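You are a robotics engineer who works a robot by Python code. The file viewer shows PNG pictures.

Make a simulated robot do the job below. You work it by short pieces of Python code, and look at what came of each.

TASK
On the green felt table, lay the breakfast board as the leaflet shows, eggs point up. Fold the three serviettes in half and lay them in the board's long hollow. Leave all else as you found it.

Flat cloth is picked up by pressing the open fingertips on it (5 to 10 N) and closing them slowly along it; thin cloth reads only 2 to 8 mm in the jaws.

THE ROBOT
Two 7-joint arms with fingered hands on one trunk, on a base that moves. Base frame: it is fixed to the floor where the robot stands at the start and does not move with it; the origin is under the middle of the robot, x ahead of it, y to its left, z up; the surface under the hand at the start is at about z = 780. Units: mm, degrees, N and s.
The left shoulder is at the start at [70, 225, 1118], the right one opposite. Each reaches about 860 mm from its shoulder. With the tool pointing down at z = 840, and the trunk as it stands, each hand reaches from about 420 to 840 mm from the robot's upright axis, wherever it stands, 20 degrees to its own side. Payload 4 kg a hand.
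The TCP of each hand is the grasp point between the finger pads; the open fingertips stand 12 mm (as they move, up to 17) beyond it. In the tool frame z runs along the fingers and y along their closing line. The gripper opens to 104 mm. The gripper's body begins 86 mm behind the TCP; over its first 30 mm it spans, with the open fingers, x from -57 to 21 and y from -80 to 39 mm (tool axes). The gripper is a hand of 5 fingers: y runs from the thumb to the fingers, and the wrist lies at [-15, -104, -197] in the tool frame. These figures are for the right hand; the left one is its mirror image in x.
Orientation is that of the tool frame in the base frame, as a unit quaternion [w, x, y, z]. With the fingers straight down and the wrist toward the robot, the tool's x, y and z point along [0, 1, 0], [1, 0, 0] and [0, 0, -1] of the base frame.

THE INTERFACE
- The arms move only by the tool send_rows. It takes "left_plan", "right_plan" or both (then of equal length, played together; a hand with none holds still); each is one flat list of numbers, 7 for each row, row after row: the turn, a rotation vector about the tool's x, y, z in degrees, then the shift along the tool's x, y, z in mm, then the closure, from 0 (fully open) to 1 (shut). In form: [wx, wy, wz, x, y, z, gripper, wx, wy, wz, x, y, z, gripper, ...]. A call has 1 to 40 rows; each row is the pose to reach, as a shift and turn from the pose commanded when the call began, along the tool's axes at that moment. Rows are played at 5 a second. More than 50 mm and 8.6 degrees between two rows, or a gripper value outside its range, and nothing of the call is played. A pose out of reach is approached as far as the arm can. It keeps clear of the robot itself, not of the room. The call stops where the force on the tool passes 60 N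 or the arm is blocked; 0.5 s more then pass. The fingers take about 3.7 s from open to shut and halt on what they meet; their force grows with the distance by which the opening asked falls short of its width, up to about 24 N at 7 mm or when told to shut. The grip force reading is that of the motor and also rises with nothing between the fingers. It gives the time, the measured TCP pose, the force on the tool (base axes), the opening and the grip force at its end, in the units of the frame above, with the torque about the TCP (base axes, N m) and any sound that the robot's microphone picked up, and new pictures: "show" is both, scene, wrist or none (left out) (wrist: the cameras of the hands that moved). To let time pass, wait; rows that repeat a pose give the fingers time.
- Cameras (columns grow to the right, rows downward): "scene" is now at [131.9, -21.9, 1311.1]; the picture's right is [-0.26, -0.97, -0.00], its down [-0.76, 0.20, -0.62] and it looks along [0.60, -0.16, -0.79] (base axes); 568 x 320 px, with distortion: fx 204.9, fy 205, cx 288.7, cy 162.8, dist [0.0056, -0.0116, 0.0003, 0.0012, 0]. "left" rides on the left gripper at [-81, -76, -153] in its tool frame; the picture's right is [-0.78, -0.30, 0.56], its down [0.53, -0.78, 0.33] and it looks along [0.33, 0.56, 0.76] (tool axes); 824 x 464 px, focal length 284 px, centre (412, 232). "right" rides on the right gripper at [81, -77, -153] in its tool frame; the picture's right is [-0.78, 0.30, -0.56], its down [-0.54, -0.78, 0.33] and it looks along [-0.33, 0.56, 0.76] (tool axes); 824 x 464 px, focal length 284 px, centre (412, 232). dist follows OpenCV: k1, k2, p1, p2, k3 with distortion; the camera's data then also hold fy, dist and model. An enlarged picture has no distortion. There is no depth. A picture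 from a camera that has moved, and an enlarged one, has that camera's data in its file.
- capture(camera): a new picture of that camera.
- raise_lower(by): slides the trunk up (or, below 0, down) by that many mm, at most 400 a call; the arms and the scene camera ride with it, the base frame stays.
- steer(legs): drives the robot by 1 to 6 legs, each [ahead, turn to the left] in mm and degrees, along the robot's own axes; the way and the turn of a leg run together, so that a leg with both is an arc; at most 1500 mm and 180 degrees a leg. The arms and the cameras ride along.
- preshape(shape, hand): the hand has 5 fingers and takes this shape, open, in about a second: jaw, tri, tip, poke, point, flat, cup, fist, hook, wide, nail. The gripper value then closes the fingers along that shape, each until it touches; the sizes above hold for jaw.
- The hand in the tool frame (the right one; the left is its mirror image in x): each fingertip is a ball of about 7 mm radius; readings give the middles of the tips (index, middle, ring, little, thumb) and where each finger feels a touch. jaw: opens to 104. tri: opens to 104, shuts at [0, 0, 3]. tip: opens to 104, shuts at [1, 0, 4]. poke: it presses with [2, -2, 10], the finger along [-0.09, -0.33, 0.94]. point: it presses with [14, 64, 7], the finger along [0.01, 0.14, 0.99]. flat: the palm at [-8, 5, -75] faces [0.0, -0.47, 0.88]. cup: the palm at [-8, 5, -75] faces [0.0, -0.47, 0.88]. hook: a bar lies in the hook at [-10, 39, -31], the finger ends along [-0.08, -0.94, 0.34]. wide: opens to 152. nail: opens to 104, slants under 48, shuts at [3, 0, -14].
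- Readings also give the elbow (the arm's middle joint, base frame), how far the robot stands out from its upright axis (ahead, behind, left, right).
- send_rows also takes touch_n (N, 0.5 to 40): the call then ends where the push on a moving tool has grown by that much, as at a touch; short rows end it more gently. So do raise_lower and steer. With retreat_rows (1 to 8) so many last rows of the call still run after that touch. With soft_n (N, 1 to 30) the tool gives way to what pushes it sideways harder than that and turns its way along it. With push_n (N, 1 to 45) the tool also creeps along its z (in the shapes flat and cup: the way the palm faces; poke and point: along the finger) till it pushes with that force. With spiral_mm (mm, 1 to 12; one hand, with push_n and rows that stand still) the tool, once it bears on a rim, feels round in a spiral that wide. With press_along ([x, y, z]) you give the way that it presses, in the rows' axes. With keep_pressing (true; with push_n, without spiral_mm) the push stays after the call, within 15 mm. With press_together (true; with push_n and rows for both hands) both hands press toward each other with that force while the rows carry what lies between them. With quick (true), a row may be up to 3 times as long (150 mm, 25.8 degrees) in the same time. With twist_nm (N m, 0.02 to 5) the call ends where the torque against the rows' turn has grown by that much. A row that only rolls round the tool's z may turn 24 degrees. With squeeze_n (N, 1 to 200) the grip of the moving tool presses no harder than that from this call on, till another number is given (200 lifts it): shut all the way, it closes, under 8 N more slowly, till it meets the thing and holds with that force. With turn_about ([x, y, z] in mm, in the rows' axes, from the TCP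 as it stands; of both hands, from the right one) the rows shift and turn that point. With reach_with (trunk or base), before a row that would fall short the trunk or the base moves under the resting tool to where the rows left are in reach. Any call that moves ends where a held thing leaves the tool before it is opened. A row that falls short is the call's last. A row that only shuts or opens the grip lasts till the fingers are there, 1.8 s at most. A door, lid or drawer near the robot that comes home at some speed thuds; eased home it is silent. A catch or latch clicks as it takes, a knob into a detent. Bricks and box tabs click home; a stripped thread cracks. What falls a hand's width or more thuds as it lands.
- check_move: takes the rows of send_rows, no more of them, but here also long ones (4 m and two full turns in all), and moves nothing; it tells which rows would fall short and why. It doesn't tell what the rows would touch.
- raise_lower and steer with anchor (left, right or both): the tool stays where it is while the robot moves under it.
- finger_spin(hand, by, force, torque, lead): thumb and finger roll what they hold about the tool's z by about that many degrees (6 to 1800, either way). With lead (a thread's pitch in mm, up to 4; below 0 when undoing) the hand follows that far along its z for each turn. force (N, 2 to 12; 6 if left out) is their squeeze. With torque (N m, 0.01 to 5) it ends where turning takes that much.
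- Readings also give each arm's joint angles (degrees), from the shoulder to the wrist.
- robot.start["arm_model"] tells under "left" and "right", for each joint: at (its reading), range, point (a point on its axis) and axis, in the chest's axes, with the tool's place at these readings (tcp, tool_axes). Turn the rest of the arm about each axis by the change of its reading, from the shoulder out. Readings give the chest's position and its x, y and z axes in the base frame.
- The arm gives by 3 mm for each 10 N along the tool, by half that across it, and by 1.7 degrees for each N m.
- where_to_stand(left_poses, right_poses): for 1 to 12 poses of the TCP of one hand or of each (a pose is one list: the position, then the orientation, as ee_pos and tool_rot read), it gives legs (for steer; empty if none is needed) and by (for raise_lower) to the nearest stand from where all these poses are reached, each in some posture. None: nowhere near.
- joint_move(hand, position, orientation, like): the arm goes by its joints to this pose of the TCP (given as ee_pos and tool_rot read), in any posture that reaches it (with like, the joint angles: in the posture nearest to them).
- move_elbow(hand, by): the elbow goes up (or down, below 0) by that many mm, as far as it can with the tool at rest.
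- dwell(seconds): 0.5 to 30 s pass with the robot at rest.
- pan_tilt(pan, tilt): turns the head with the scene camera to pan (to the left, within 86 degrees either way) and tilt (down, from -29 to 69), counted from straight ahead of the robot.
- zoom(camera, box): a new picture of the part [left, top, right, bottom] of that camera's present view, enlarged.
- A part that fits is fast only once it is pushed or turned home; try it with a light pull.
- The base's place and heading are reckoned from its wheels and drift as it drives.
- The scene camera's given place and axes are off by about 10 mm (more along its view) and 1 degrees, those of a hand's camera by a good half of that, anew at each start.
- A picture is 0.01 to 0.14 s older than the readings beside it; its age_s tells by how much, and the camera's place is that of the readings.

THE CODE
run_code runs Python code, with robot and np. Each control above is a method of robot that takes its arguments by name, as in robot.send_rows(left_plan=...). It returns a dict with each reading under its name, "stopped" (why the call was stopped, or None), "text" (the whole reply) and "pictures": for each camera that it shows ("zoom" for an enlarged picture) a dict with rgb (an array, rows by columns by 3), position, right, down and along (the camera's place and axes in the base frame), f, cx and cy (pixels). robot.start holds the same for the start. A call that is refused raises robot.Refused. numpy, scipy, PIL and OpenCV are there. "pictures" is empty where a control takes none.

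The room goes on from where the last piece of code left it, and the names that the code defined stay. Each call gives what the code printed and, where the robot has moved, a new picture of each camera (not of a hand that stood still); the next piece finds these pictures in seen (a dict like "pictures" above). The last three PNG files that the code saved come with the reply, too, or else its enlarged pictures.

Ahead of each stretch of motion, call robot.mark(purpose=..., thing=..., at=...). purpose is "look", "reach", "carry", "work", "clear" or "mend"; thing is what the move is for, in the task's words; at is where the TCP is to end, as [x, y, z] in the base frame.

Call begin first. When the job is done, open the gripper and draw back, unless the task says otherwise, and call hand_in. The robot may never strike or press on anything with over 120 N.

Request:
begin()

```text
The code runs in /workdir/runs/start0.
time_s: 0.0
left_ee_pos: [581.2, -55.7, 1019.7]
left_tool_rot: [0.0, 0.707, 0.707, 0.0]
left_wrist_force: [0.0, 0.0, 0.0]
left_ft_torque: [0.0, 0.0, 0.0]
left_gripper_width: 103.6
left_gripper_force: 0.0
left_shape: jaw
left_fingertips: [[-6.3, 58.0, 3.4], [11.1, 59.2, 4.1], [27.9, 59.8, -0.3], [42.2, 57.1, -19.2], [1.1, -58.8, 2.6]]
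left_joint angles: [99.5, 8.8, -84.8, 86.0, -117.1, 88.8, -103.8]
left_elbow: [394.0, 256.0, 1175.0]
right_ee_pos: [410.4, -445.2, 943.3]
right_tool_rot: [0.0, 0.707, 0.707, 0.0]
right_wrist_force: [0.0, 0.0, 0.0]
right_ft_torque: [0.0, 0.0, 0.0]
right_gripper_width: 103.7
right_gripper_force: 0.0
right_shape: jaw
right_fingertips: [[6.0, 58.3, 2.8], [-11.8, 58.6, 3.6], [-28.1, 59.3, -0.4], [-42.6, 56.8, -18.1], [0.5, -58.5, 2.6]]
right_joint angles: [-2.6, 142.0, -35.1, 124.5, -24.1, 3.1, 154.2]
right_elbow: [98.0, -437.0, 1370.0]
trunk travel left (down, up): [-613.0, 327.0]
robot x, y, heading: [-3.9, 0.2, -0.2]
stands out: [660.0, 270.0, 320.0, 520.0]
chest position: [0.2, -0.1, 1118.4]
chest axes: [[1.0, 0.0, -0.0002], [0.0, 1.0, 0.0002], [0.0002, -0.0002, 1.0]]
head pan, tilt: [-14.9, 51.9]
at 0 s; pictures: scene, right, left
```

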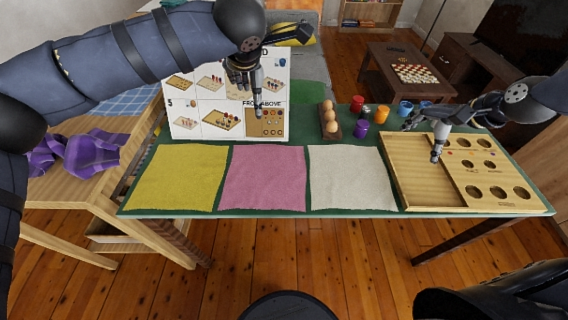

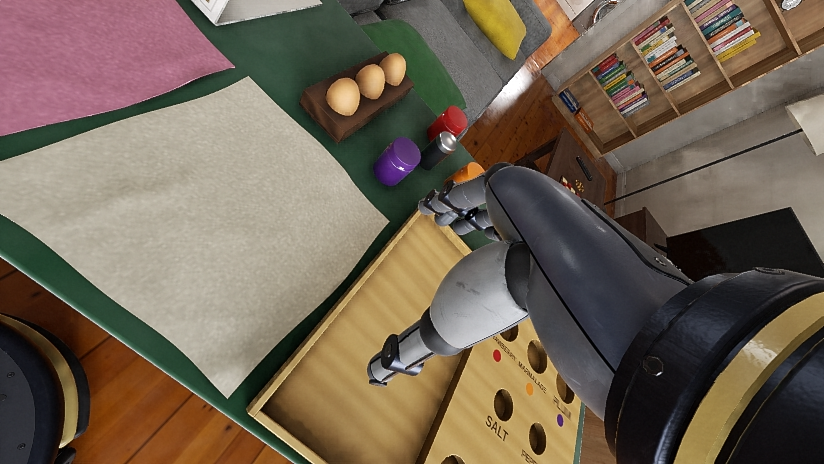

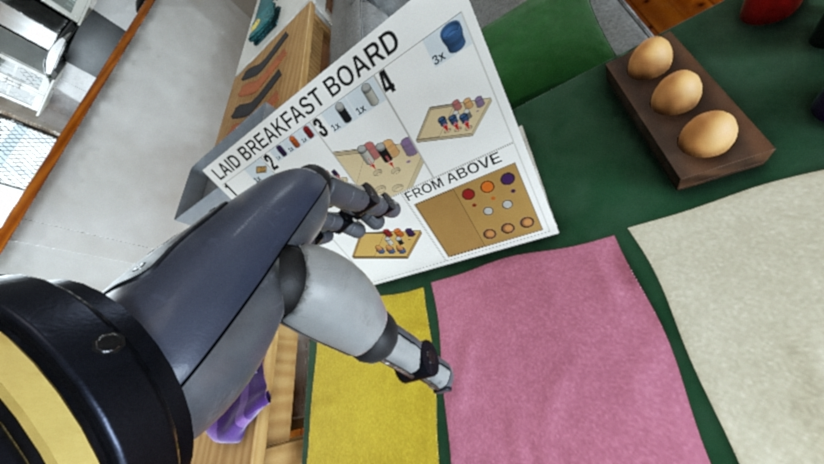

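```python
print(robot.start.keys())
print(robot.start['text'])
print(robot.start['arm_model'])
for k,v in robot.start['pictures'].items():
    print(k,{a:(b if a!='rgb' else b.shape) for a,b in v.items()})
from PIL import Image
def save(p,name):
    Image.fromarray(np.asarray(p['rgb']).astype(np.uint8)).save(name)
z=robot.zoom(camera='scene',box=[150,40,310,150]); save(z['pictures']['zoom'],'a.png'); print({a:(b if a!='rgb' else b.shape) for a,b in z['pictures']['zoom'].items()})
z=robot.zoom(camera='scene',box=[300,80,460,170]); save(z['pictures']['zoom'],'b.png')
z=robot.zoom(camera='scene',box=[380,115,568,225]); save(z['pictures']['zoom'],'c.png')
```

```text
dict_keys(['stopped', 'text', 'time_s', 'left_ee_pos', 'left_tool_rot', 'left_wrist_force', 'left_ft_torque', 'left_gripper_width', 'left_gripper_force', 'left_shape', 'left_fingertips', 'left_joint angles', 'left_elbow', 'right_ee_pos', 'right_tool_rot', 'right_wrist_force', 'right_ft_torque', 'right_gripper_width', 'right_gripper_force', 'right_shape', 'right_fingertips', 'right_joint angles', 'right_elbow', 'trunk travel left (down, up)', 'robot x, y, heading', 'stands out', 'chest position', 'chest axes', 'head pan, tilt', 'pictures', 'arm_model'])
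time_s: 0.0
left_ee_pos: [581.2, -55.7, 1019.7]
left_tool_rot: [0.0, 0.707, 0.707, 0.0]
left_wrist_force: [0.0, 0.0, 0.0]
left_ft_torque: [0.0, 0.0, 0.0]
left_gripper_width: 103.6
left_gripper_force: 0.0
left_shape: jaw
left_fingertips: [[-6.3, 58.0, 3.4], [11.1, 59.2, 4.1], [27.9, 59.8, -0.3], [42.2, 57.1, -19.2], [1.1, -58.8, 2.6]]
left_joint angles: [99.5, 8.8, -84.8, 86.0, -117.1, 88.8, -103.8]
left_elbow: [394.0, 256.0, 1175.0]
right_ee_pos: [410.4, -445.2, 943.3]
right_tool_rot: [0.0, 0.707, 0.707, 0.0]
right_wrist_force: [0.0, 0.0, 0.0]
right_ft_torque: [0.0, 0.0, 0.0]
right_gripper_width: 103.7
right_gripper_force: 0.0
right_shape: jaw
right_fingertips: [[6.0, 58.3, 2.8], [-11.8, 58.6, 3.6], [-28.1, 59.3, -0.4], [-42.6, 56.8, -18.1], [0.5, -58.5, 2.6]]
right_joint angles: [-2.6, 142.0, -35.1, 124.5, -24.1, 3.1, 154.2]
right_elbow: [98.0, -437.0, 1370.0]
trunk travel left (down, up): [-613.0, 327.0]
robot x, y, heading: [-3.9, 0.2, -0.2]
stands out: [660.0, 270.0, 320.0, 520.0]
chest position: [0.2, -0.1, 1118.4]
chest axes: [[1.0, 0.0, -0.0002], [0.0, 1.0, 0.0002], [0.0002, -0.0002, 1.0]]
head pan, tilt: [-14.9, 51.9]
{'left': {'at': [99.53, 8.81, -84.76, 85.98, -117.1, 88.8, -103.77], 'range': [[-66.0, 170.0], [-23.0, 147.0], [-147.0, 147.0], [2.0, 144.0], [-164.0, 164.0], [-115.0, 115.0], [-172.0, 172.0]], 'point': [[69.8, 155.2, 0.1], [69.8, 225.2, 0.0], [166.3, 240.4, 16.3], [394.1, 256.1, 56.4], [433.5, 164.2, 72.1], [476.4, -40.4, 98.8], [509.5, -40.4, 54.8]], 'axis': [[0.0, -1.0, 0.0002], [-0.1657, 0.0002, 0.9862], [-0.9745, -0.1533, -0.1637], [0.1788, -0.0904, -0.9797], [-0.2034, 0.9709, -0.1267], [0.7755, 0.2387, 0.5844], [-0.6018, -0.0003, 0.7987]], 'slides': [False, False, False, False, False, False, False], 'tcp': [580.9, -55.4, -98.5], 'tool_axes': [[-0.0008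, 1.0, -0.0001], [1.0, 0.0008, 0.0], [0.0, -0.0001, -1.0]]}, 'right': {'at': [-2.58, 141.96, -35.1, 124.53, -24.08, 3.13, 154.16], 'range': [[-66.0, 170.0], [-23.0, 147.0], [-147.0, 147.0], [2.0, 144.0], [-164.0, 164.0], [-115.0, 115.0], [-172.0, 172.0]], 'point': [[69.8, -154.8, 0.1], [69.8, -224.8, 0.1], [73.3, -285.8, 78.0], [97.5, -437.2, 252.0], [170.7, -454.8, 184.4], [305.6, -459.9, 22.5], [338.7, -459.9, -21.4]], 'axis': [[0.0, -1.0, 0.0002], [-0.999, 0.0, 0.0448], [0.0353, -0.616, 0.7869], [0.597, 0.6444, 0.4777], [0.6402, -0.0239, -0.7678], [0.3478, 0.9002, 0.2619], [0.6018, -0.0001, -0.7986]], 'slides': [False, False, False, False, False, False, False], 'tcp': [410.1, -444.9, -174.7], 'tool_axes': [[-0.0003, 1.0, -0.0004], [1.0, 0.0003, 0.0], [0.0, -0.0004, -1.0]]}}
scene {'position': array([ 131.9,  -21.9, 1311.1]), 'right': array([-2.573e-01, -9.663e-01, -1.000e-04]), 'down': array([-0.7605,  0.2025, -0.6169]), 'along': array([ 0.5962, -0.1586, -0.787 ]), 'f': 204.9, 'cx': 288.7, 'cy': 162.8, 'fy': 205.0, 'dist': array([ 0.0056, -0.0116,  0.0003,  0.0012,  0.    ]), 'model': 'radial', 'age_s': 0.029, 'rgb': (320, 568, 3)}
right {'position': array([ 333.7, -364. , 1095.5]), 'right': array([ 0.2968, -0.7757,  0.5571]), 'down': array([-0.776 , -0.5359, -0.3327]), 'along': array([ 0.5565, -0.3336, -0.7609]), 'f': 283.6, 'cx': 412.0, 'cy': 232.0, 'age_s': 0.031, 'rgb': (464, 824, 3)}
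left {'position': array([ 503.2, -137.4, 1172.1]), 'right': array([-0.2946, -0.7765, -0.557 ]), 'down': array([-0.7775,  0.5337, -0.3328]), 'along': array([ 0.5557,  0.335 , -0.7609]), 'f': 283.6, 'cx': 412.0, 'cy': 232.0, 'age_s': 0.038, 'rgb': (464, 824, 3)}
{'position': array([ 131.9,  -21.9, 1311.1]), 'right': array([-2.573e-01, -9.663e-01, -1.000e-04]), 'down': array([-0.7605,  0.2025, -0.6169]), 'along': array([ 0.5962, -0.1586, -0.787 ]), 'f': 591.0, 'cx': 454.5, 'cy': 356.0, 'age_s': 0.029, 'rgb': (319, 568, 3)}
at 0 s; pictures: a.png, b.png, c.png
```

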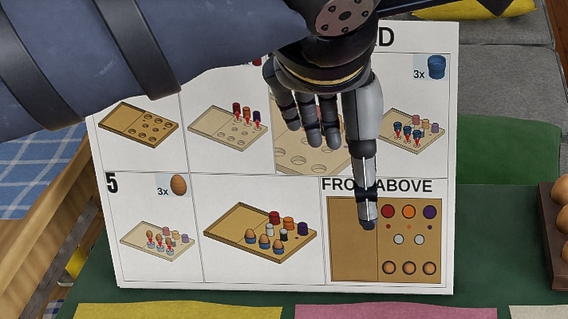

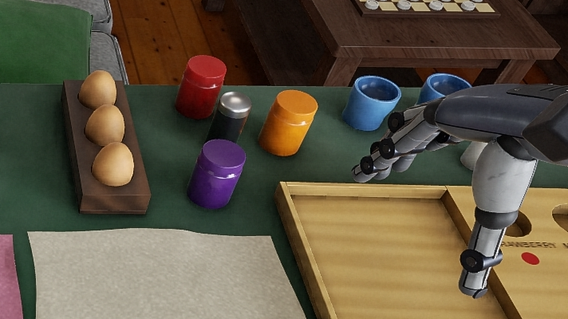

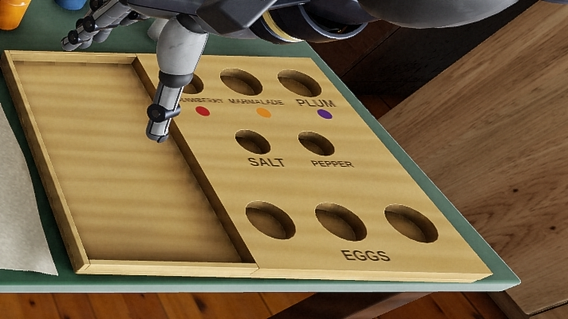

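```python
z=robot.zoom(camera='left',box=[200,0,570,300]); save(z['pictures']['zoom'],'a.png')
z=robot.zoom(camera='scene',box=[160,90,250,145]); save(z['pictures']['zoom'],'b.png')
z=robot.zoom(camera='scene',box=[210,90,300,145]); save(z['pictures']['zoom'],'c.png')
```

```text
at 0 s; pictures: a.png, b.png, c.png
```

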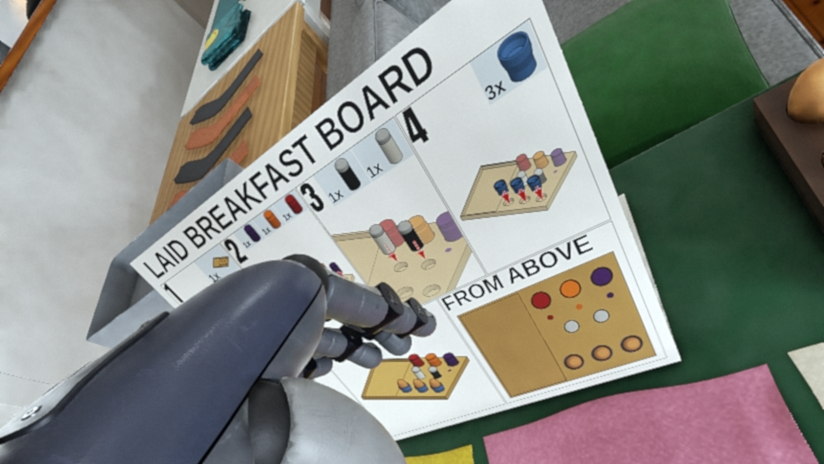

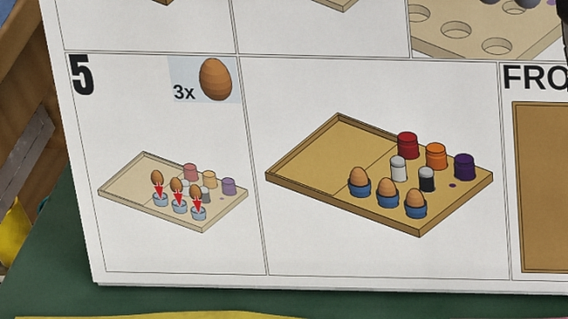

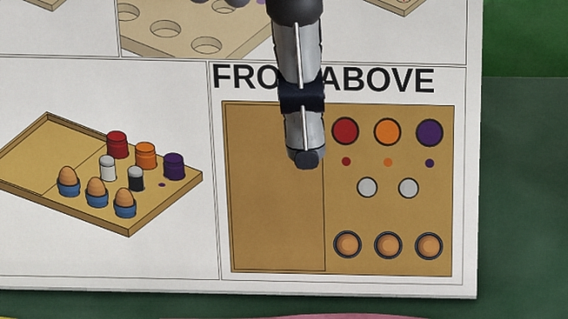

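```python
z=robot.zoom(camera='left',box=[310,60,450,200]); save(z['pictures']['zoom'],'a.png')
z=robot.zoom(camera='left',box=[400,140,570,260]); save(z['pictures']['zoom'],'b.png')
z=robot.zoom(camera='right',box=[290,30,510,210]); save(z['pictures']['zoom'],'c.png')
```

```text
at 0 s; pictures: a.png, b.png, c.png
```

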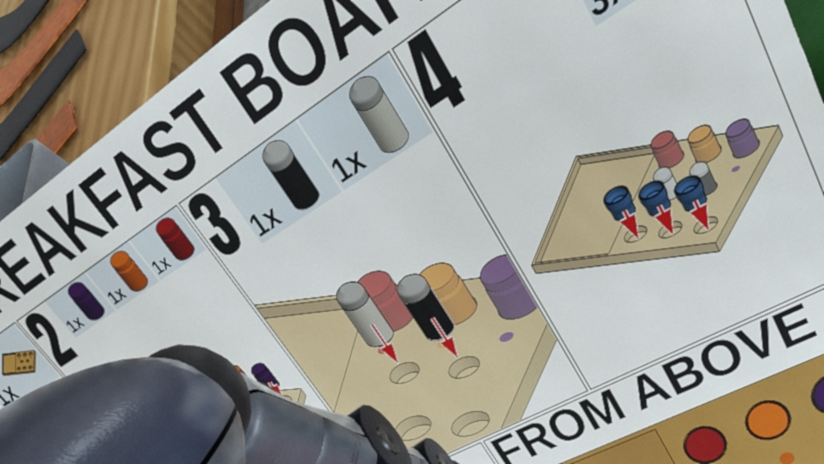

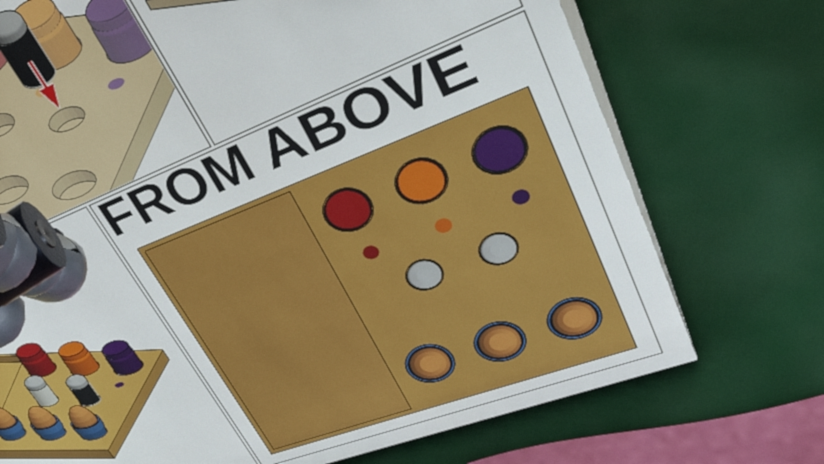

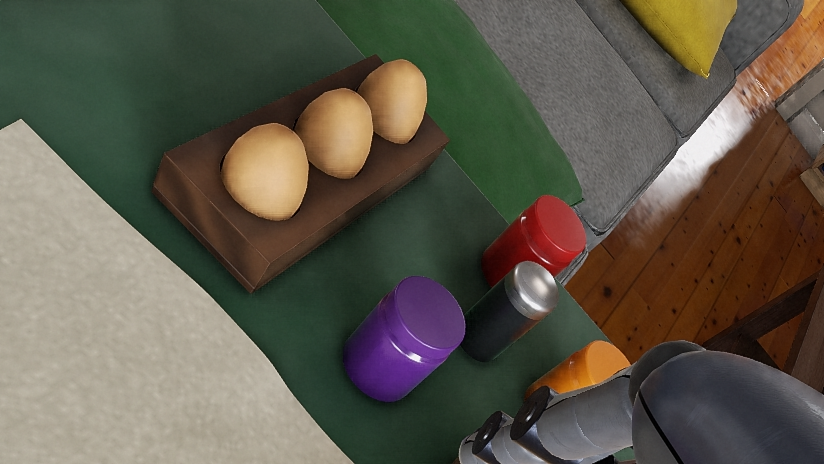

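```python
import cv2
from scipy.spatial.transform import Rotation as Rot
np.set_printoptions(precision=1,suppress=True)
def ray(p,u,v):
    f=p['f']; fy=p.get('fy',f)
    if 'dist' in p and p['dist'] is not None:
        K=np.array([[f,0,p['cx']],[0,fy,p['cy']],[0,0,1.]])
        x,y=cv2.undistortPoints(np.array([[[u,v]]],float),K,np.array(p['dist'],float))[0,0]
    else:
        x,y=(u-p['cx'])/f,(v-p['cy'])/fy
    d=np.array(p['along'])+x*np.array(p['right'])+y*np.array(p['down'])
    return np.array(p['position'],float),d/np.linalg.norm(d)
def onz(p,u,v,z=780):
    o,d=ray(p,u,v); return o+d*(z-o[2])/d[2]
def proj(p,P):
    q=np.array(P,float)-np.array(p['position']); 
    x,y,w=q@p['right'],q@p['down'],q@p['along']
    x/=w;y/=w
    if 'dist' in p and p['dist'] is not None:
        k1,k2,p1,p2,k3=p['dist']; r2=x*x+y*y; c=1+k1*r2+k2*r2*r2+k3*r2**3
        x,y=x*c+2*p1*x*y+p2*(r2+2*x*x), y*c+p1*(r2+2*y*y)+2*p2*x*y
    return np.array([p['cx']+p['f']*x,p['cy']+p.get('fy',p['f'])*y])
def tri(rays):
    A=np.zeros((3,3));b=np.zeros(3)
    for o,d in rays:
        M=np.eye(3)-np.outer(d,d);A+=M;b+=M@o
    P=np.linalg.solve(A,b)
    return P,[float(np.linalg.norm(np.cross(P-o,d))) for o,d in rays]
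S0=robot.start['pictures']['scene'];R0=robot.start['pictures']['right'];L0=robot.start['pictures']['left']
for n,uv in dict(tabFL=(117,214),tabFR=(555,214),yFL=(122,210),yFR=(213,211),yBR=(228,146),yBL=(159,145),pFL=(217,210),pFR=(306,211),pBR=(304,146),pBL=(233,146),wFL=(311,210),wFR=(398,211),wBR=(377,147),wBL=(307,145),bFL=(405,212),bFR=(549,213)).items():
    print(n,onz(S0,*uv))
for n,uv in dict(wBL=(248,76),wBR=(389,221),wFR=(227,398),pBR=(235,67)).items(): print('R',n,onz(R0,*uv))
for n,uv in dict(wBL=(628,228),pBR=(615,236),pBL=(431,283),yBR=(424,287)).items(): print('L',n,onz(L0,*uv))
print(tri([ray(S0,307,145),ray(R0,248,76),ray(L0,628,228)]))
z=robot.zoom(camera='scene',box=[385,85,480,140]); save(z['pictures']['zoom'],'a.png'); ZA=z['pictures']['zoom']
z=robot.zoom(camera='scene',box=[305,88,400,142]); save(z['pictures']['zoom'],'b.png'); ZB=z['pictures']['zoom']
z=robot.zoom(camera='left',box=[590,0,824,200]); save(z['pictures']['zoom'],'c.png'); ZC=z['pictures']['zoom']
```

```text
tabFL [483.  376.6 780. ]
tabFR [ 165.1 -805.1  780. ]
yFL [492.5 365.6 780. ]
yFR [424.  118.4 780. ]
yBR [661.9  58.3 780. ]
yBL [729.9 294.4 780. ]
pFL [424.2 107.5 780. ]
pFR [ 357.5 -131.6  780. ]
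pBR [ 592.9 -200.3  780. ]
pBL [657.4  41.3 780. ]
wFL [ 356.7 -146.   780. ]
wFR [ 292.  -378.2  780. ]
wBR [ 522.7 -445.4  780. ]
wBL [ 594.8 -211.9  780. ]
bFL [ 284.4 -395.2  780. ]
bFR [ 172.7 -790.1  780. ]
R wBL [ 618.2 -220.4  780. ]
R wBR [ 557.5 -463.4  780. ]
R wFR [ 311.9 -397.8  780. ]
R pBR [ 617.4 -204.6  780. ]
L wBL [ 616.9 -225.1  780. ]
L pBR [ 615.6 -209.2  780. ]
L pBL [684.2  35.8 780. ]
L yBR [684.4  49.9 780. ]
(array([ 616.7, -221.1,  770.7]), [10.914098026413866, 7.804508486222586, 6.38112482537668])
at 0 s; pictures: a.png, b.png, c.png
```

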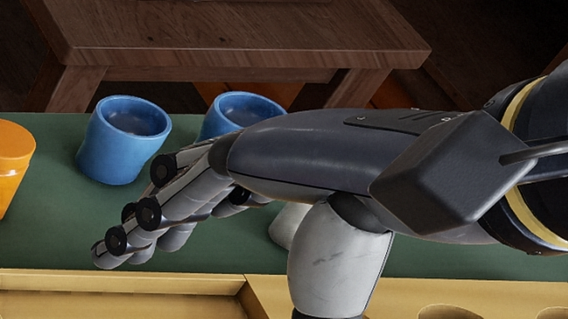

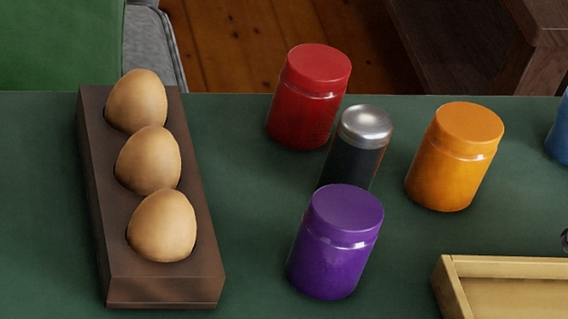

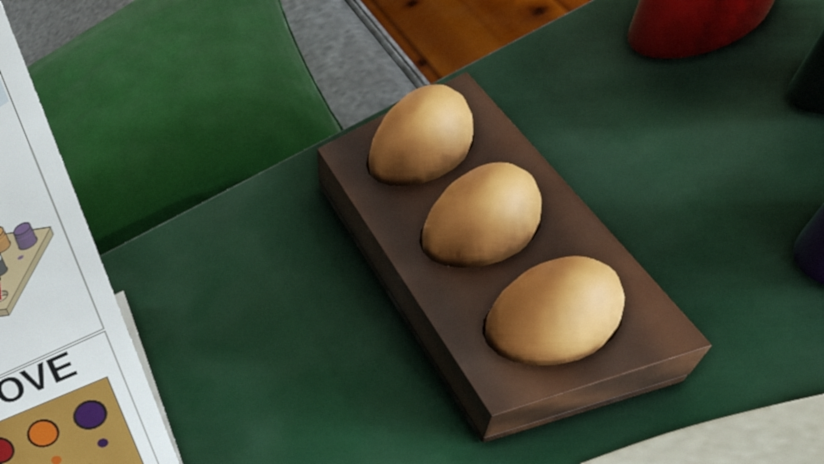

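```python
import time
robot.mark(purpose='look',thing='breakfast board and the floor beside the table',at=[410,-445,943])
r=robot.pan_tilt(pan=-60,tilt=50); print(r['text'])
S1=r['pictures']['scene']
z=robot.zoom(camera='scene',box=[150,40,400,200]); save(z['pictures']['zoom'],'a.png'); Z1=z['pictures']['zoom']
```

```text
time_s: 1.5
left_ee_pos: [581.2, -55.7, 1019.7]
left_tool_rot: [0.0, 0.707, 0.707, 0.0]
left_wrist_force: [-0.1, 0.2, 0.2]
left_ft_torque: [-0.02, 0.0, -0.01]
left_gripper_width: 103.6
left_gripper_force: 0.0
left_shape: jaw
left_fingertips: [[-6.3, 58.0, 3.4], [11.1, 59.2, 4.1], [27.9, 59.8, -0.3], [42.2, 57.1, -19.2], [1.1, -58.8, 2.6]]
left_joint angles: [99.5, 8.8, -84.8, 86.0, -117.1, 88.8, -103.8]
left_elbow: [394.0, 256.0, 1175.0]
right_ee_pos: [410.4, -445.2, 943.3]
right_tool_rot: [0.0, 0.707, 0.707, 0.0]
right_wrist_force: [0.0, -0.2, 0.1]
right_ft_torque: [0.03, 0.01, 0.02]
right_gripper_width: 103.7
right_gripper_force: 0.1
right_shape: jaw
right_fingertips: [[6.0, 58.3, 2.8], [-11.8, 58.6, 3.6], [-28.1, 59.3, -0.4], [-42.6, 56.8, -18.1], [0.5, -58.5, 2.6]]
right_joint angles: [-2.6, 142.0, -35.1, 124.5, -24.1, 3.1, 154.2]
right_elbow: [98.0, -437.0, 1370.0]
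trunk travel left (down, up): [-613.0, 327.0]
robot x, y, heading: [-3.9, 0.2, -0.2]
stands out: [660.0, 270.0, 320.0, 520.0]
chest position: [0.2, -0.2, 1118.4]
chest axes: [[1.0, 0.0, -0.0001], [0.0, 1.0, 0.0002], [0.0001, -0.0002, 1.0]]
head pan, tilt: [-60.0, 49.9]
at 2 s; pictures: scene, a.png
```

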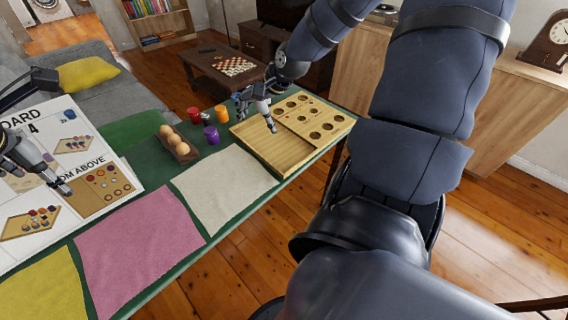

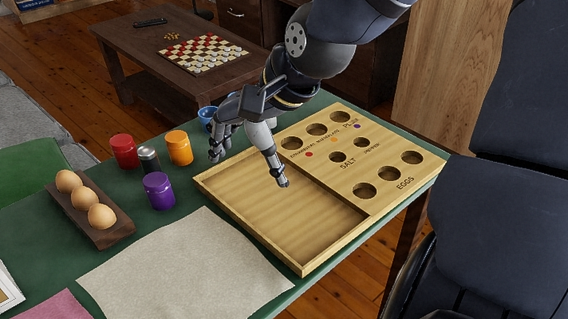

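```python
a=np.radians(-15.0)
V=np.array([np.cos(a),np.sin(a),0]);U=np.array([np.sin(a),-np.cos(a),0])
def uv(P): return np.array([P@U,P@V,P[2]])
def B(u,v,z): return u*U+v*V+np.array([0,0,z])
for n,p in dict(sb=(465,178),sb2=(500,165),sb3=(565,195),chair=(495,305)).items(): print(n,uv(onz(S1,*p,0)))
pts={'red':([(ZB,319,62)],(552,222)),}
# right zoom is a crop of R0: use R0 directly
def rz(u,v): # pixel in the earlier right zoom -> R0 pixel (approx)
    s=180/464; return (400+(u-412)*s,120+(v-232)*s)
for n,(s,rr) in dict(red=((319,62),(558,225)),pep=((365,122),(533,288)),ora=((469,121),(607,366)),pur=((347,207),(430,312))).items():
    P,e=tri([ray(ZB,*s),ray(R0,*rz(*rr))]); print(n,P,uv(P),e, uv(onz(ZB,*s,838)))
for n,p in dict(cup1=(132,115),cup2=(248,108)).items(): print(n,uv(onz(ZA,*p,815)))
print('salt',uv(onz(ZA,290,235,780)))
for n,p in dict(h1=(292,143),h2=(317,129),h3=(341,117),s=(337,156),p=(362,143),e1=(364,191),e2=(389,173),e3=(412,157),c1=(193,178),c2=(303,273),c3=(447,161),c4=(337,101)).items(): print(n,uv(onz(Z1,*p,800)))
for n,p in dict(e1=(162,222),e2=(148,157),e3=(136,98)).items(): print(n,uv(onz(ZB,*p,815)))
print(uv(onz(S0,117,214)),uv(onz(S0,555,214)),uv(onz(ZA,50,113)))
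```

```text
sb [1702.7 -202.1    0. ]
sb2 [2059.6 -371.2    0. ]
sb3 [2088.3 -817.9    0. ]
chair [ 907.  -589.2    0. ]
red [ 731.7 -464.5  848.7] [259.3 827.  848.7] [12.109480028212685, 12.109480028213007] [256.6 822.  838. ]
pep [ 672.  -466.1  845. ] [276.3 769.8 845. ] [12.4312060790955, 12.431206079095443] [272.2 758.7 838. ]
ora [ 639.8 -515.3  860.5] [332.2 751.3 860.5] [13.315565007521997, 13.315565007522228] [337.6 759.8 838. ]
pur [ 613.6 -423.8  834.4] [250.6 702.4 834.4] [12.551271608359752, 12.551271608359418] [243.3 679.  838. ]
cup1 [451.1 815.  815. ]
cup2 [533.9 823.1 815. ]
salt [543.  732.5 780. ]
h1 [522.3 642.8 800. ]
h2 [595.2 641.2 800. ]
h3 [666.4 635.5 800. ]
s [556.9 546.6 800. ]
p [625.9 539.2 800. ]
e1 [515.7 440.3 800. ]
e2 [589.3 439.3 800. ]
e3 [661.5 437.3 800. ]
c1 [312. 696. 800.]
c2 [304.2 385.5 800. ]
c3 [700.5 380.2 800. ]
c4 [709.2 687.3 800. ]
e1 [140.5 691.8 815. ]
e2 [139.4 753.2 815. ]
e3 [138.8 814.7 815. ]
[-488.8  369.1  780. ] [734.9 367.9 780. ] [424.3 865.5 780. ]
at 2 s; pictures: none, as the robot has not moved
```

```python
robot.mark(purpose='reach',thing='jam jars and breakfast board',at=[560,-560,943])
r=robot.pan_tilt(pan=-30,tilt=48)
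r=robot.steer(legs=[[0,-52]]); print(r['text'])
S2=r['pictures']['scene']; st2=r
R2=robot.capture(camera='right')['pictures']['right']; L2=robot.capture(camera='left')['pictures']['left']
z=robot.zoom(camera='scene',box=[90,60,290,190]); save(z['pictures']['zoom'],'a.png'); Z2=z['pictures']['zoom']
```

```text
time_s: 5.8
left_ee_pos: [308.9, -495.2, 1019.9]
left_tool_rot: [0.0, 0.947, 0.321, 0.0]
left_wrist_force: [-1.8, -0.8, 1.8]
left_ft_torque: [0.19, -0.24, 0.03]
left_gripper_width: 103.7
left_gripper_force: 0.1
left_shape: jaw
left_fingertips: [[-6.3, 58.0, 3.4], [11.1, 59.2, 4.1], [27.9, 59.8, -0.3], [42.2, 57.1, -19.2], [1.1, -58.8, 2.6]]
left_joint angles: [99.6, 8.8, -84.8, 86.0, -117.1, 88.9, -103.7]
left_elbow: [443.0, -158.0, 1175.0]
right_ee_pos: [-103.9, -596.3, 943.5]
right_tool_rot: [0.0, 0.947, 0.321, 0.0]
right_wrist_force: [-0.6, 0.2, -0.4]
right_ft_torque: [-0.13, -0.15, 0.0]
right_gripper_width: 103.7
right_gripper_force: 0.1
right_shape: jaw
right_fingertips: [[6.0, 58.3, 2.8], [-11.8, 58.6, 3.6], [-28.1, 59.3, -0.4], [-42.6, 56.8, -18.1], [0.5, -58.5, 2.6]]
right_joint angles: [-2.6, 142.0, -35.1, 124.5, -24.0, 3.1, 154.1]
right_elbow: [-288.0, -343.0, 1370.0]
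trunk travel left (down, up): [-613.0, 327.0]
robot x, y, heading: [2.2, 3.7, -52.5]
stands out: [660.0, 270.0, 320.0, 520.0]
chest position: [0.3, -0.2, 1118.4]
chest axes: [[0.6073, -0.7945, -0.0003], [0.7945, 0.6073, -0.0001], [0.0003, -0.0002, 1.0]]
head pan, tilt: [-30.0, 48.0]
at 6 s; pictures: scene, right, left, a.png
```

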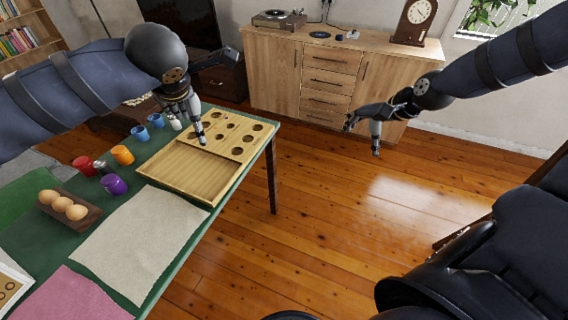

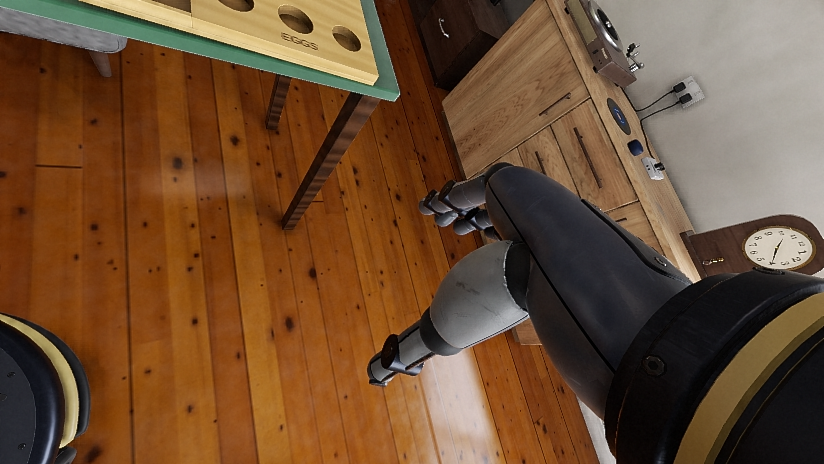

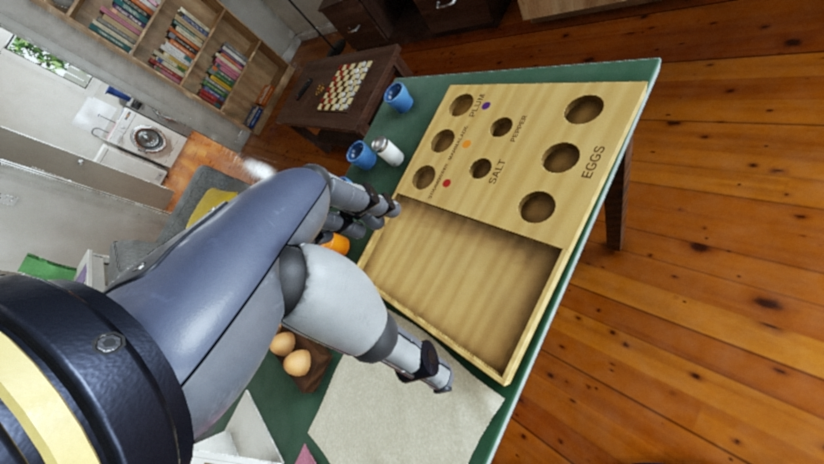

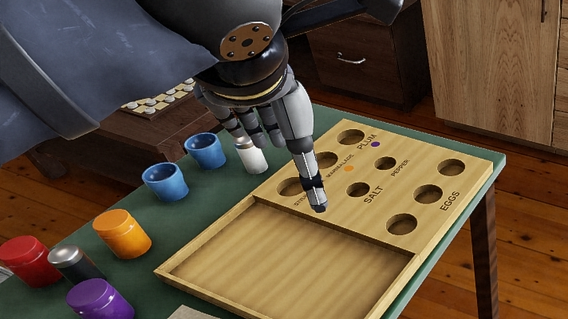

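```python
z=robot.zoom(camera='left',box=[320,60,520,200]); save(z['pictures']['zoom'],'a.png'); ZL2a=z['pictures']['zoom']
z=robot.zoom(camera='left',box=[380,50,680,260]); save(z['pictures']['zoom'],'b.png'); ZL2b=z['pictures']['zoom']
for n,p,zz in [('cup3',(395,91),815),('cup2',(357,150),815),('salt',(396,158),780),('h1',(424,177),800),('h3',(462,103),800),('e1',(537,207),800),('e3',(584,110),800),('tc',(660,58),780),('c2',(505,383),800)]:
    print(n,uv(onz(L2,*p,zz)))
AM=robot.start['arm_model']
def fk(hand,q):
    m=AM[hand]; R=np.eye(3); t=np.zeros(3); pts=[]
    for i in range(7):
        p=np.array(m['point'][i]); ax=np.array(m['axis'][i]); ax/=np.linalg.norm(ax)
        pts.append(R@p+t)
        Ri=Rot.from_rotvec(ax*np.radians(q[i]-m['at'][i])).as_matrix()
        t=R@(p-Ri@p)+t; R=R@Ri
    return R@np.array(m['tcp'])+t, R@np.array(m['tool_axes']).T, pts
p,Rr,pts=fk('right',AM['right']['at']); print([np.linalg.norm(pts[3]-pts[1]),np.linalg.norm(pts[5]-pts[3])])
for e in (2,20,40,60,144):
    q=list(AM['right']['at']);q[3]=e;p,Rr,pts=fk('right',q);print(e,np.linalg.norm(pts[5]-pts[1]))
```

```text
cup3 [730.4 843.2 815. ]
cup2 [576.3 870.5 815. ]
salt [589.6 779.  780. ]
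h1 [554.3 661.9 800. ]
h3 [710.4 657.8 800. ]
e1 [548.  451.6 800. ]
e3 [698.5 447.6 800. ]
tc [794.1 391.7 780. ]
c2 [329.9 400.8 800. ]
[np.float64(330.6579199111976), np.float64(310.6302464345673)]
2 640.6395053042603
20 637.2686835320961
40 615.1547935925346
60 574.3714921791163
144 236.58442615219994
at 6 s; pictures: a.png, b.png
```

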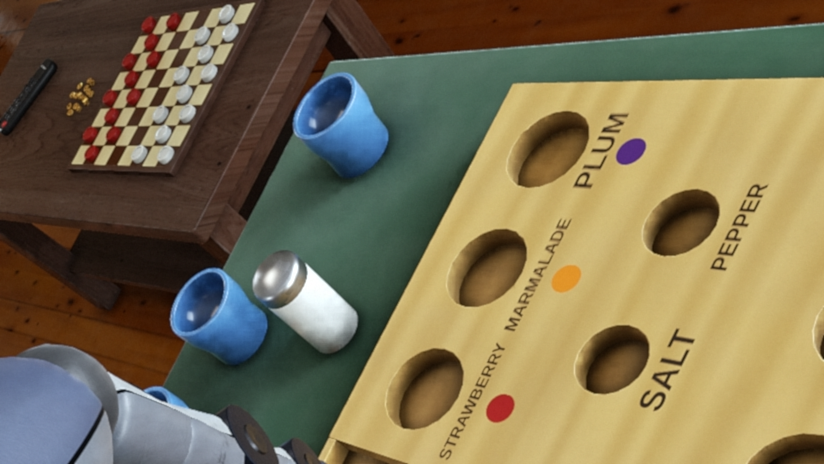

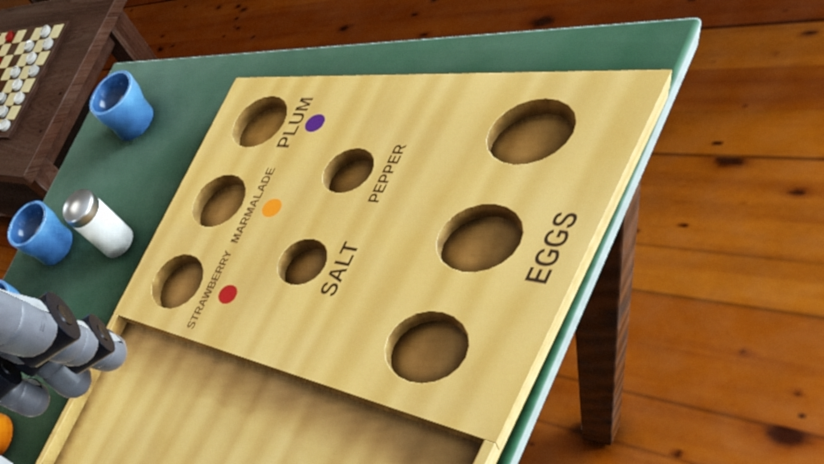

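```python
robot.mark(purpose='reach',thing='jam jars and breakfast board',at=list(B(645,545,943)))
r=robot.steer(legs=[[0,-18.5],[240,0],[0,56]]); print(r['text'])
S3=r['pictures']['scene']; st3=r
R3=robot.capture(camera='right')['pictures']['right']; L3=robot.capture(camera='left')['pictures']['left']
```

```text
time_s: 11.4
left_ee_pos: [622.2, -414.0, 1020.0]
left_tool_rot: [0.0, 0.787, 0.616, 0.0]
left_wrist_force: [-0.8, -1.8, 0.9]
left_ft_torque: [0.26, -0.32, 0.33]
left_gripper_width: 103.7
left_gripper_force: 0.1
left_shape: jaw
left_fingertips: [[-6.3, 58.0, 3.4], [11.1, 59.2, 4.1], [27.9, 59.8, -0.3], [42.2, 57.1, -19.2], [1.1, -58.8, 2.6]]
left_joint angles: [99.6, 8.8, -84.8, 86.0, -117.0, 88.8, -103.7]
left_elbow: [516.0, -67.0, 1175.0]
right_ee_pos: [363.3, -750.9, 943.8]
right_tool_rot: [0.0, 0.787, 0.616, 0.0]
right_wrist_force: [2.3, 1.0, -2.5]
right_ft_torque: [-0.32, -0.02, -0.01]
right_gripper_width: 103.7
right_gripper_force: 0.0
right_shape: jaw
right_fingertips: [[6.0, 58.3, 2.8], [-11.8, 58.6, 3.6], [-28.1, 59.3, -0.4], [-42.6, 56.8, -18.1], [0.5, -58.5, 2.6]]
right_joint angles: [-2.6, 142.0, -35.0, 124.5, -23.7, 3.2, 153.8]
right_elbow: [62.0, -668.0, 1371.0]
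trunk travel left (down, up): [-613.0, 327.0]
robot x, y, heading: [72.6, -220.0, -13.7]
stands out: [660.0, 270.0, 320.0, 520.0]
chest position: [72.0, -220.2, 1118.4]
chest axes: [[0.9705, -0.2411, -0.0002], [0.2411, 0.9705, -0.0002], [0.0003, 0.0001, 1.0]]
head pan, tilt: [-30.0, 48.0]
at 11 s; pictures: scene, right, left
```

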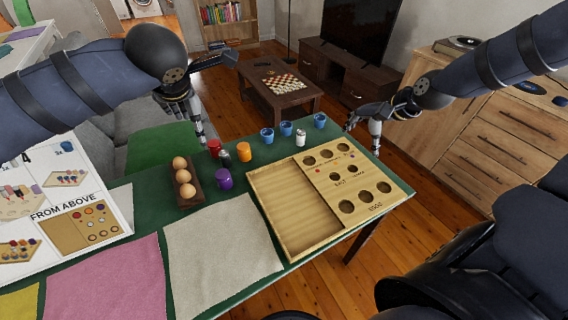

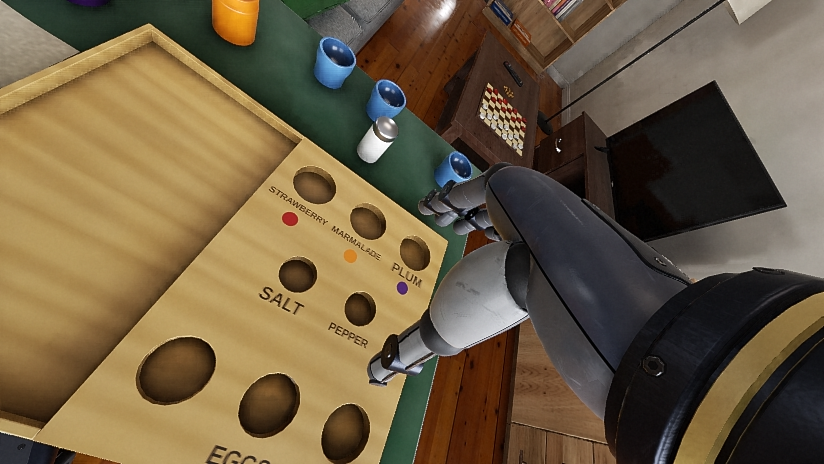

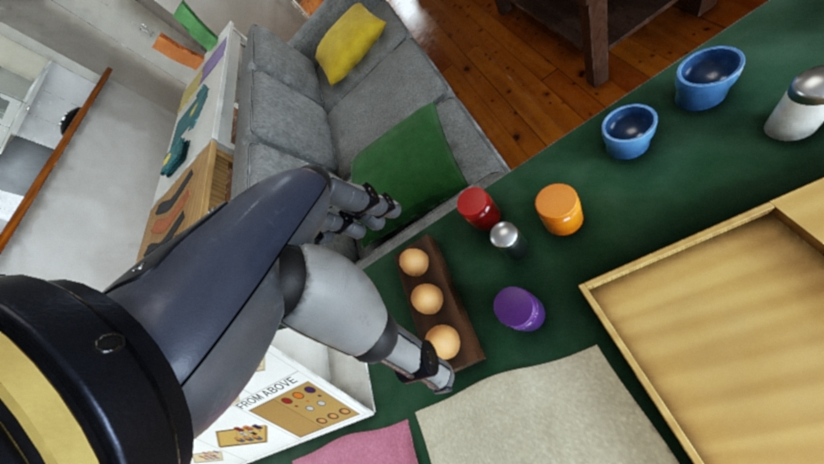

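```python
def hires(cam,box,s=4):
    W,H=(568,320) if cam=='scene' else (824,464)
    f0,cx0,cy0=(204.9,288.7,162.8) if cam=='scene' else (283.6,412.,232.)
    tw,th=W/s,H/s
    x0,y0,x1,y1=box
    nx=max(1,int(np.ceil((x1-x0-tw)/(tw*0.92)))+1); ny=max(1,int(np.ceil((y1-y0-th)/(th*0.92)))+1)
    xs=np.linspace(x0,x1-tw,nx) if nx>1 else [min(max((x0+x1-tw)/2,0),W-tw)]
    ys=np.linspace(y0,y1-th,ny) if ny>1 else [min(max((y0+y1-th)/2,0),H-th)]
    F=f0*s; CX=(cx0-x0)*s; CY=(cy0-y0)*s
    w,h=int((x1-x0)*s),int((y1-y0)*s)
    acc=np.zeros((h,w,3),np.float32); wt=np.zeros((h,w),np.float32)
    for yy in ys:
        for xx in xs:
            p=robot.zoom(camera=cam,box=[float(xx),float(yy),float(xx+tw),float(yy+th)])['pictures']['zoom']
            k=F/p['f']; im=np.asarray(p['rgb']).astype(np.float32)
            M=np.array([[k,0,CX-k*p['cx']+0.5*k-0.5],[0,k,CY-k*p['cy']+0.5*k-0.5]])
            hh,ww=im.shape[:2]
            m=np.minimum(np.minimum(np.arange(ww)+1,ww-np.arange(ww))[None,:],np.minimum(np.arange(hh)+1,hh-np.arange(hh))[:,None]).astype(np.float32)
            mw=cv2.warpAffine(m,M,(w,h)); acc+=cv2.warpAffine(im,M,(w,h),borderMode=cv2.BORDER_REPLICATE)*mw[...,None]; wt+=mw
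    out={k:p[k] for k in ('position','right','down','along')}
    out.update(f=F,cx=CX-0.5,cy=CY-0.5,rgb=np.clip(acc/np.maximum(wt,1e-6)[...,None],0,255).astype(np.uint8),cam=cam)
    return out
t=time.time()
HS3=hires('scene',[150,100,430,310],5); save(HS3,'a.png')
HR3=hires('right',[0,0,490,464],3); save(HR3,'b.png')
HL3=hires('left',[380,30,824,440],3); save(HL3,'c.png')
print(time.time()-t)
```

```text
15.406375408172607
at 11 s; pictures: a.png, b.png, c.png
```

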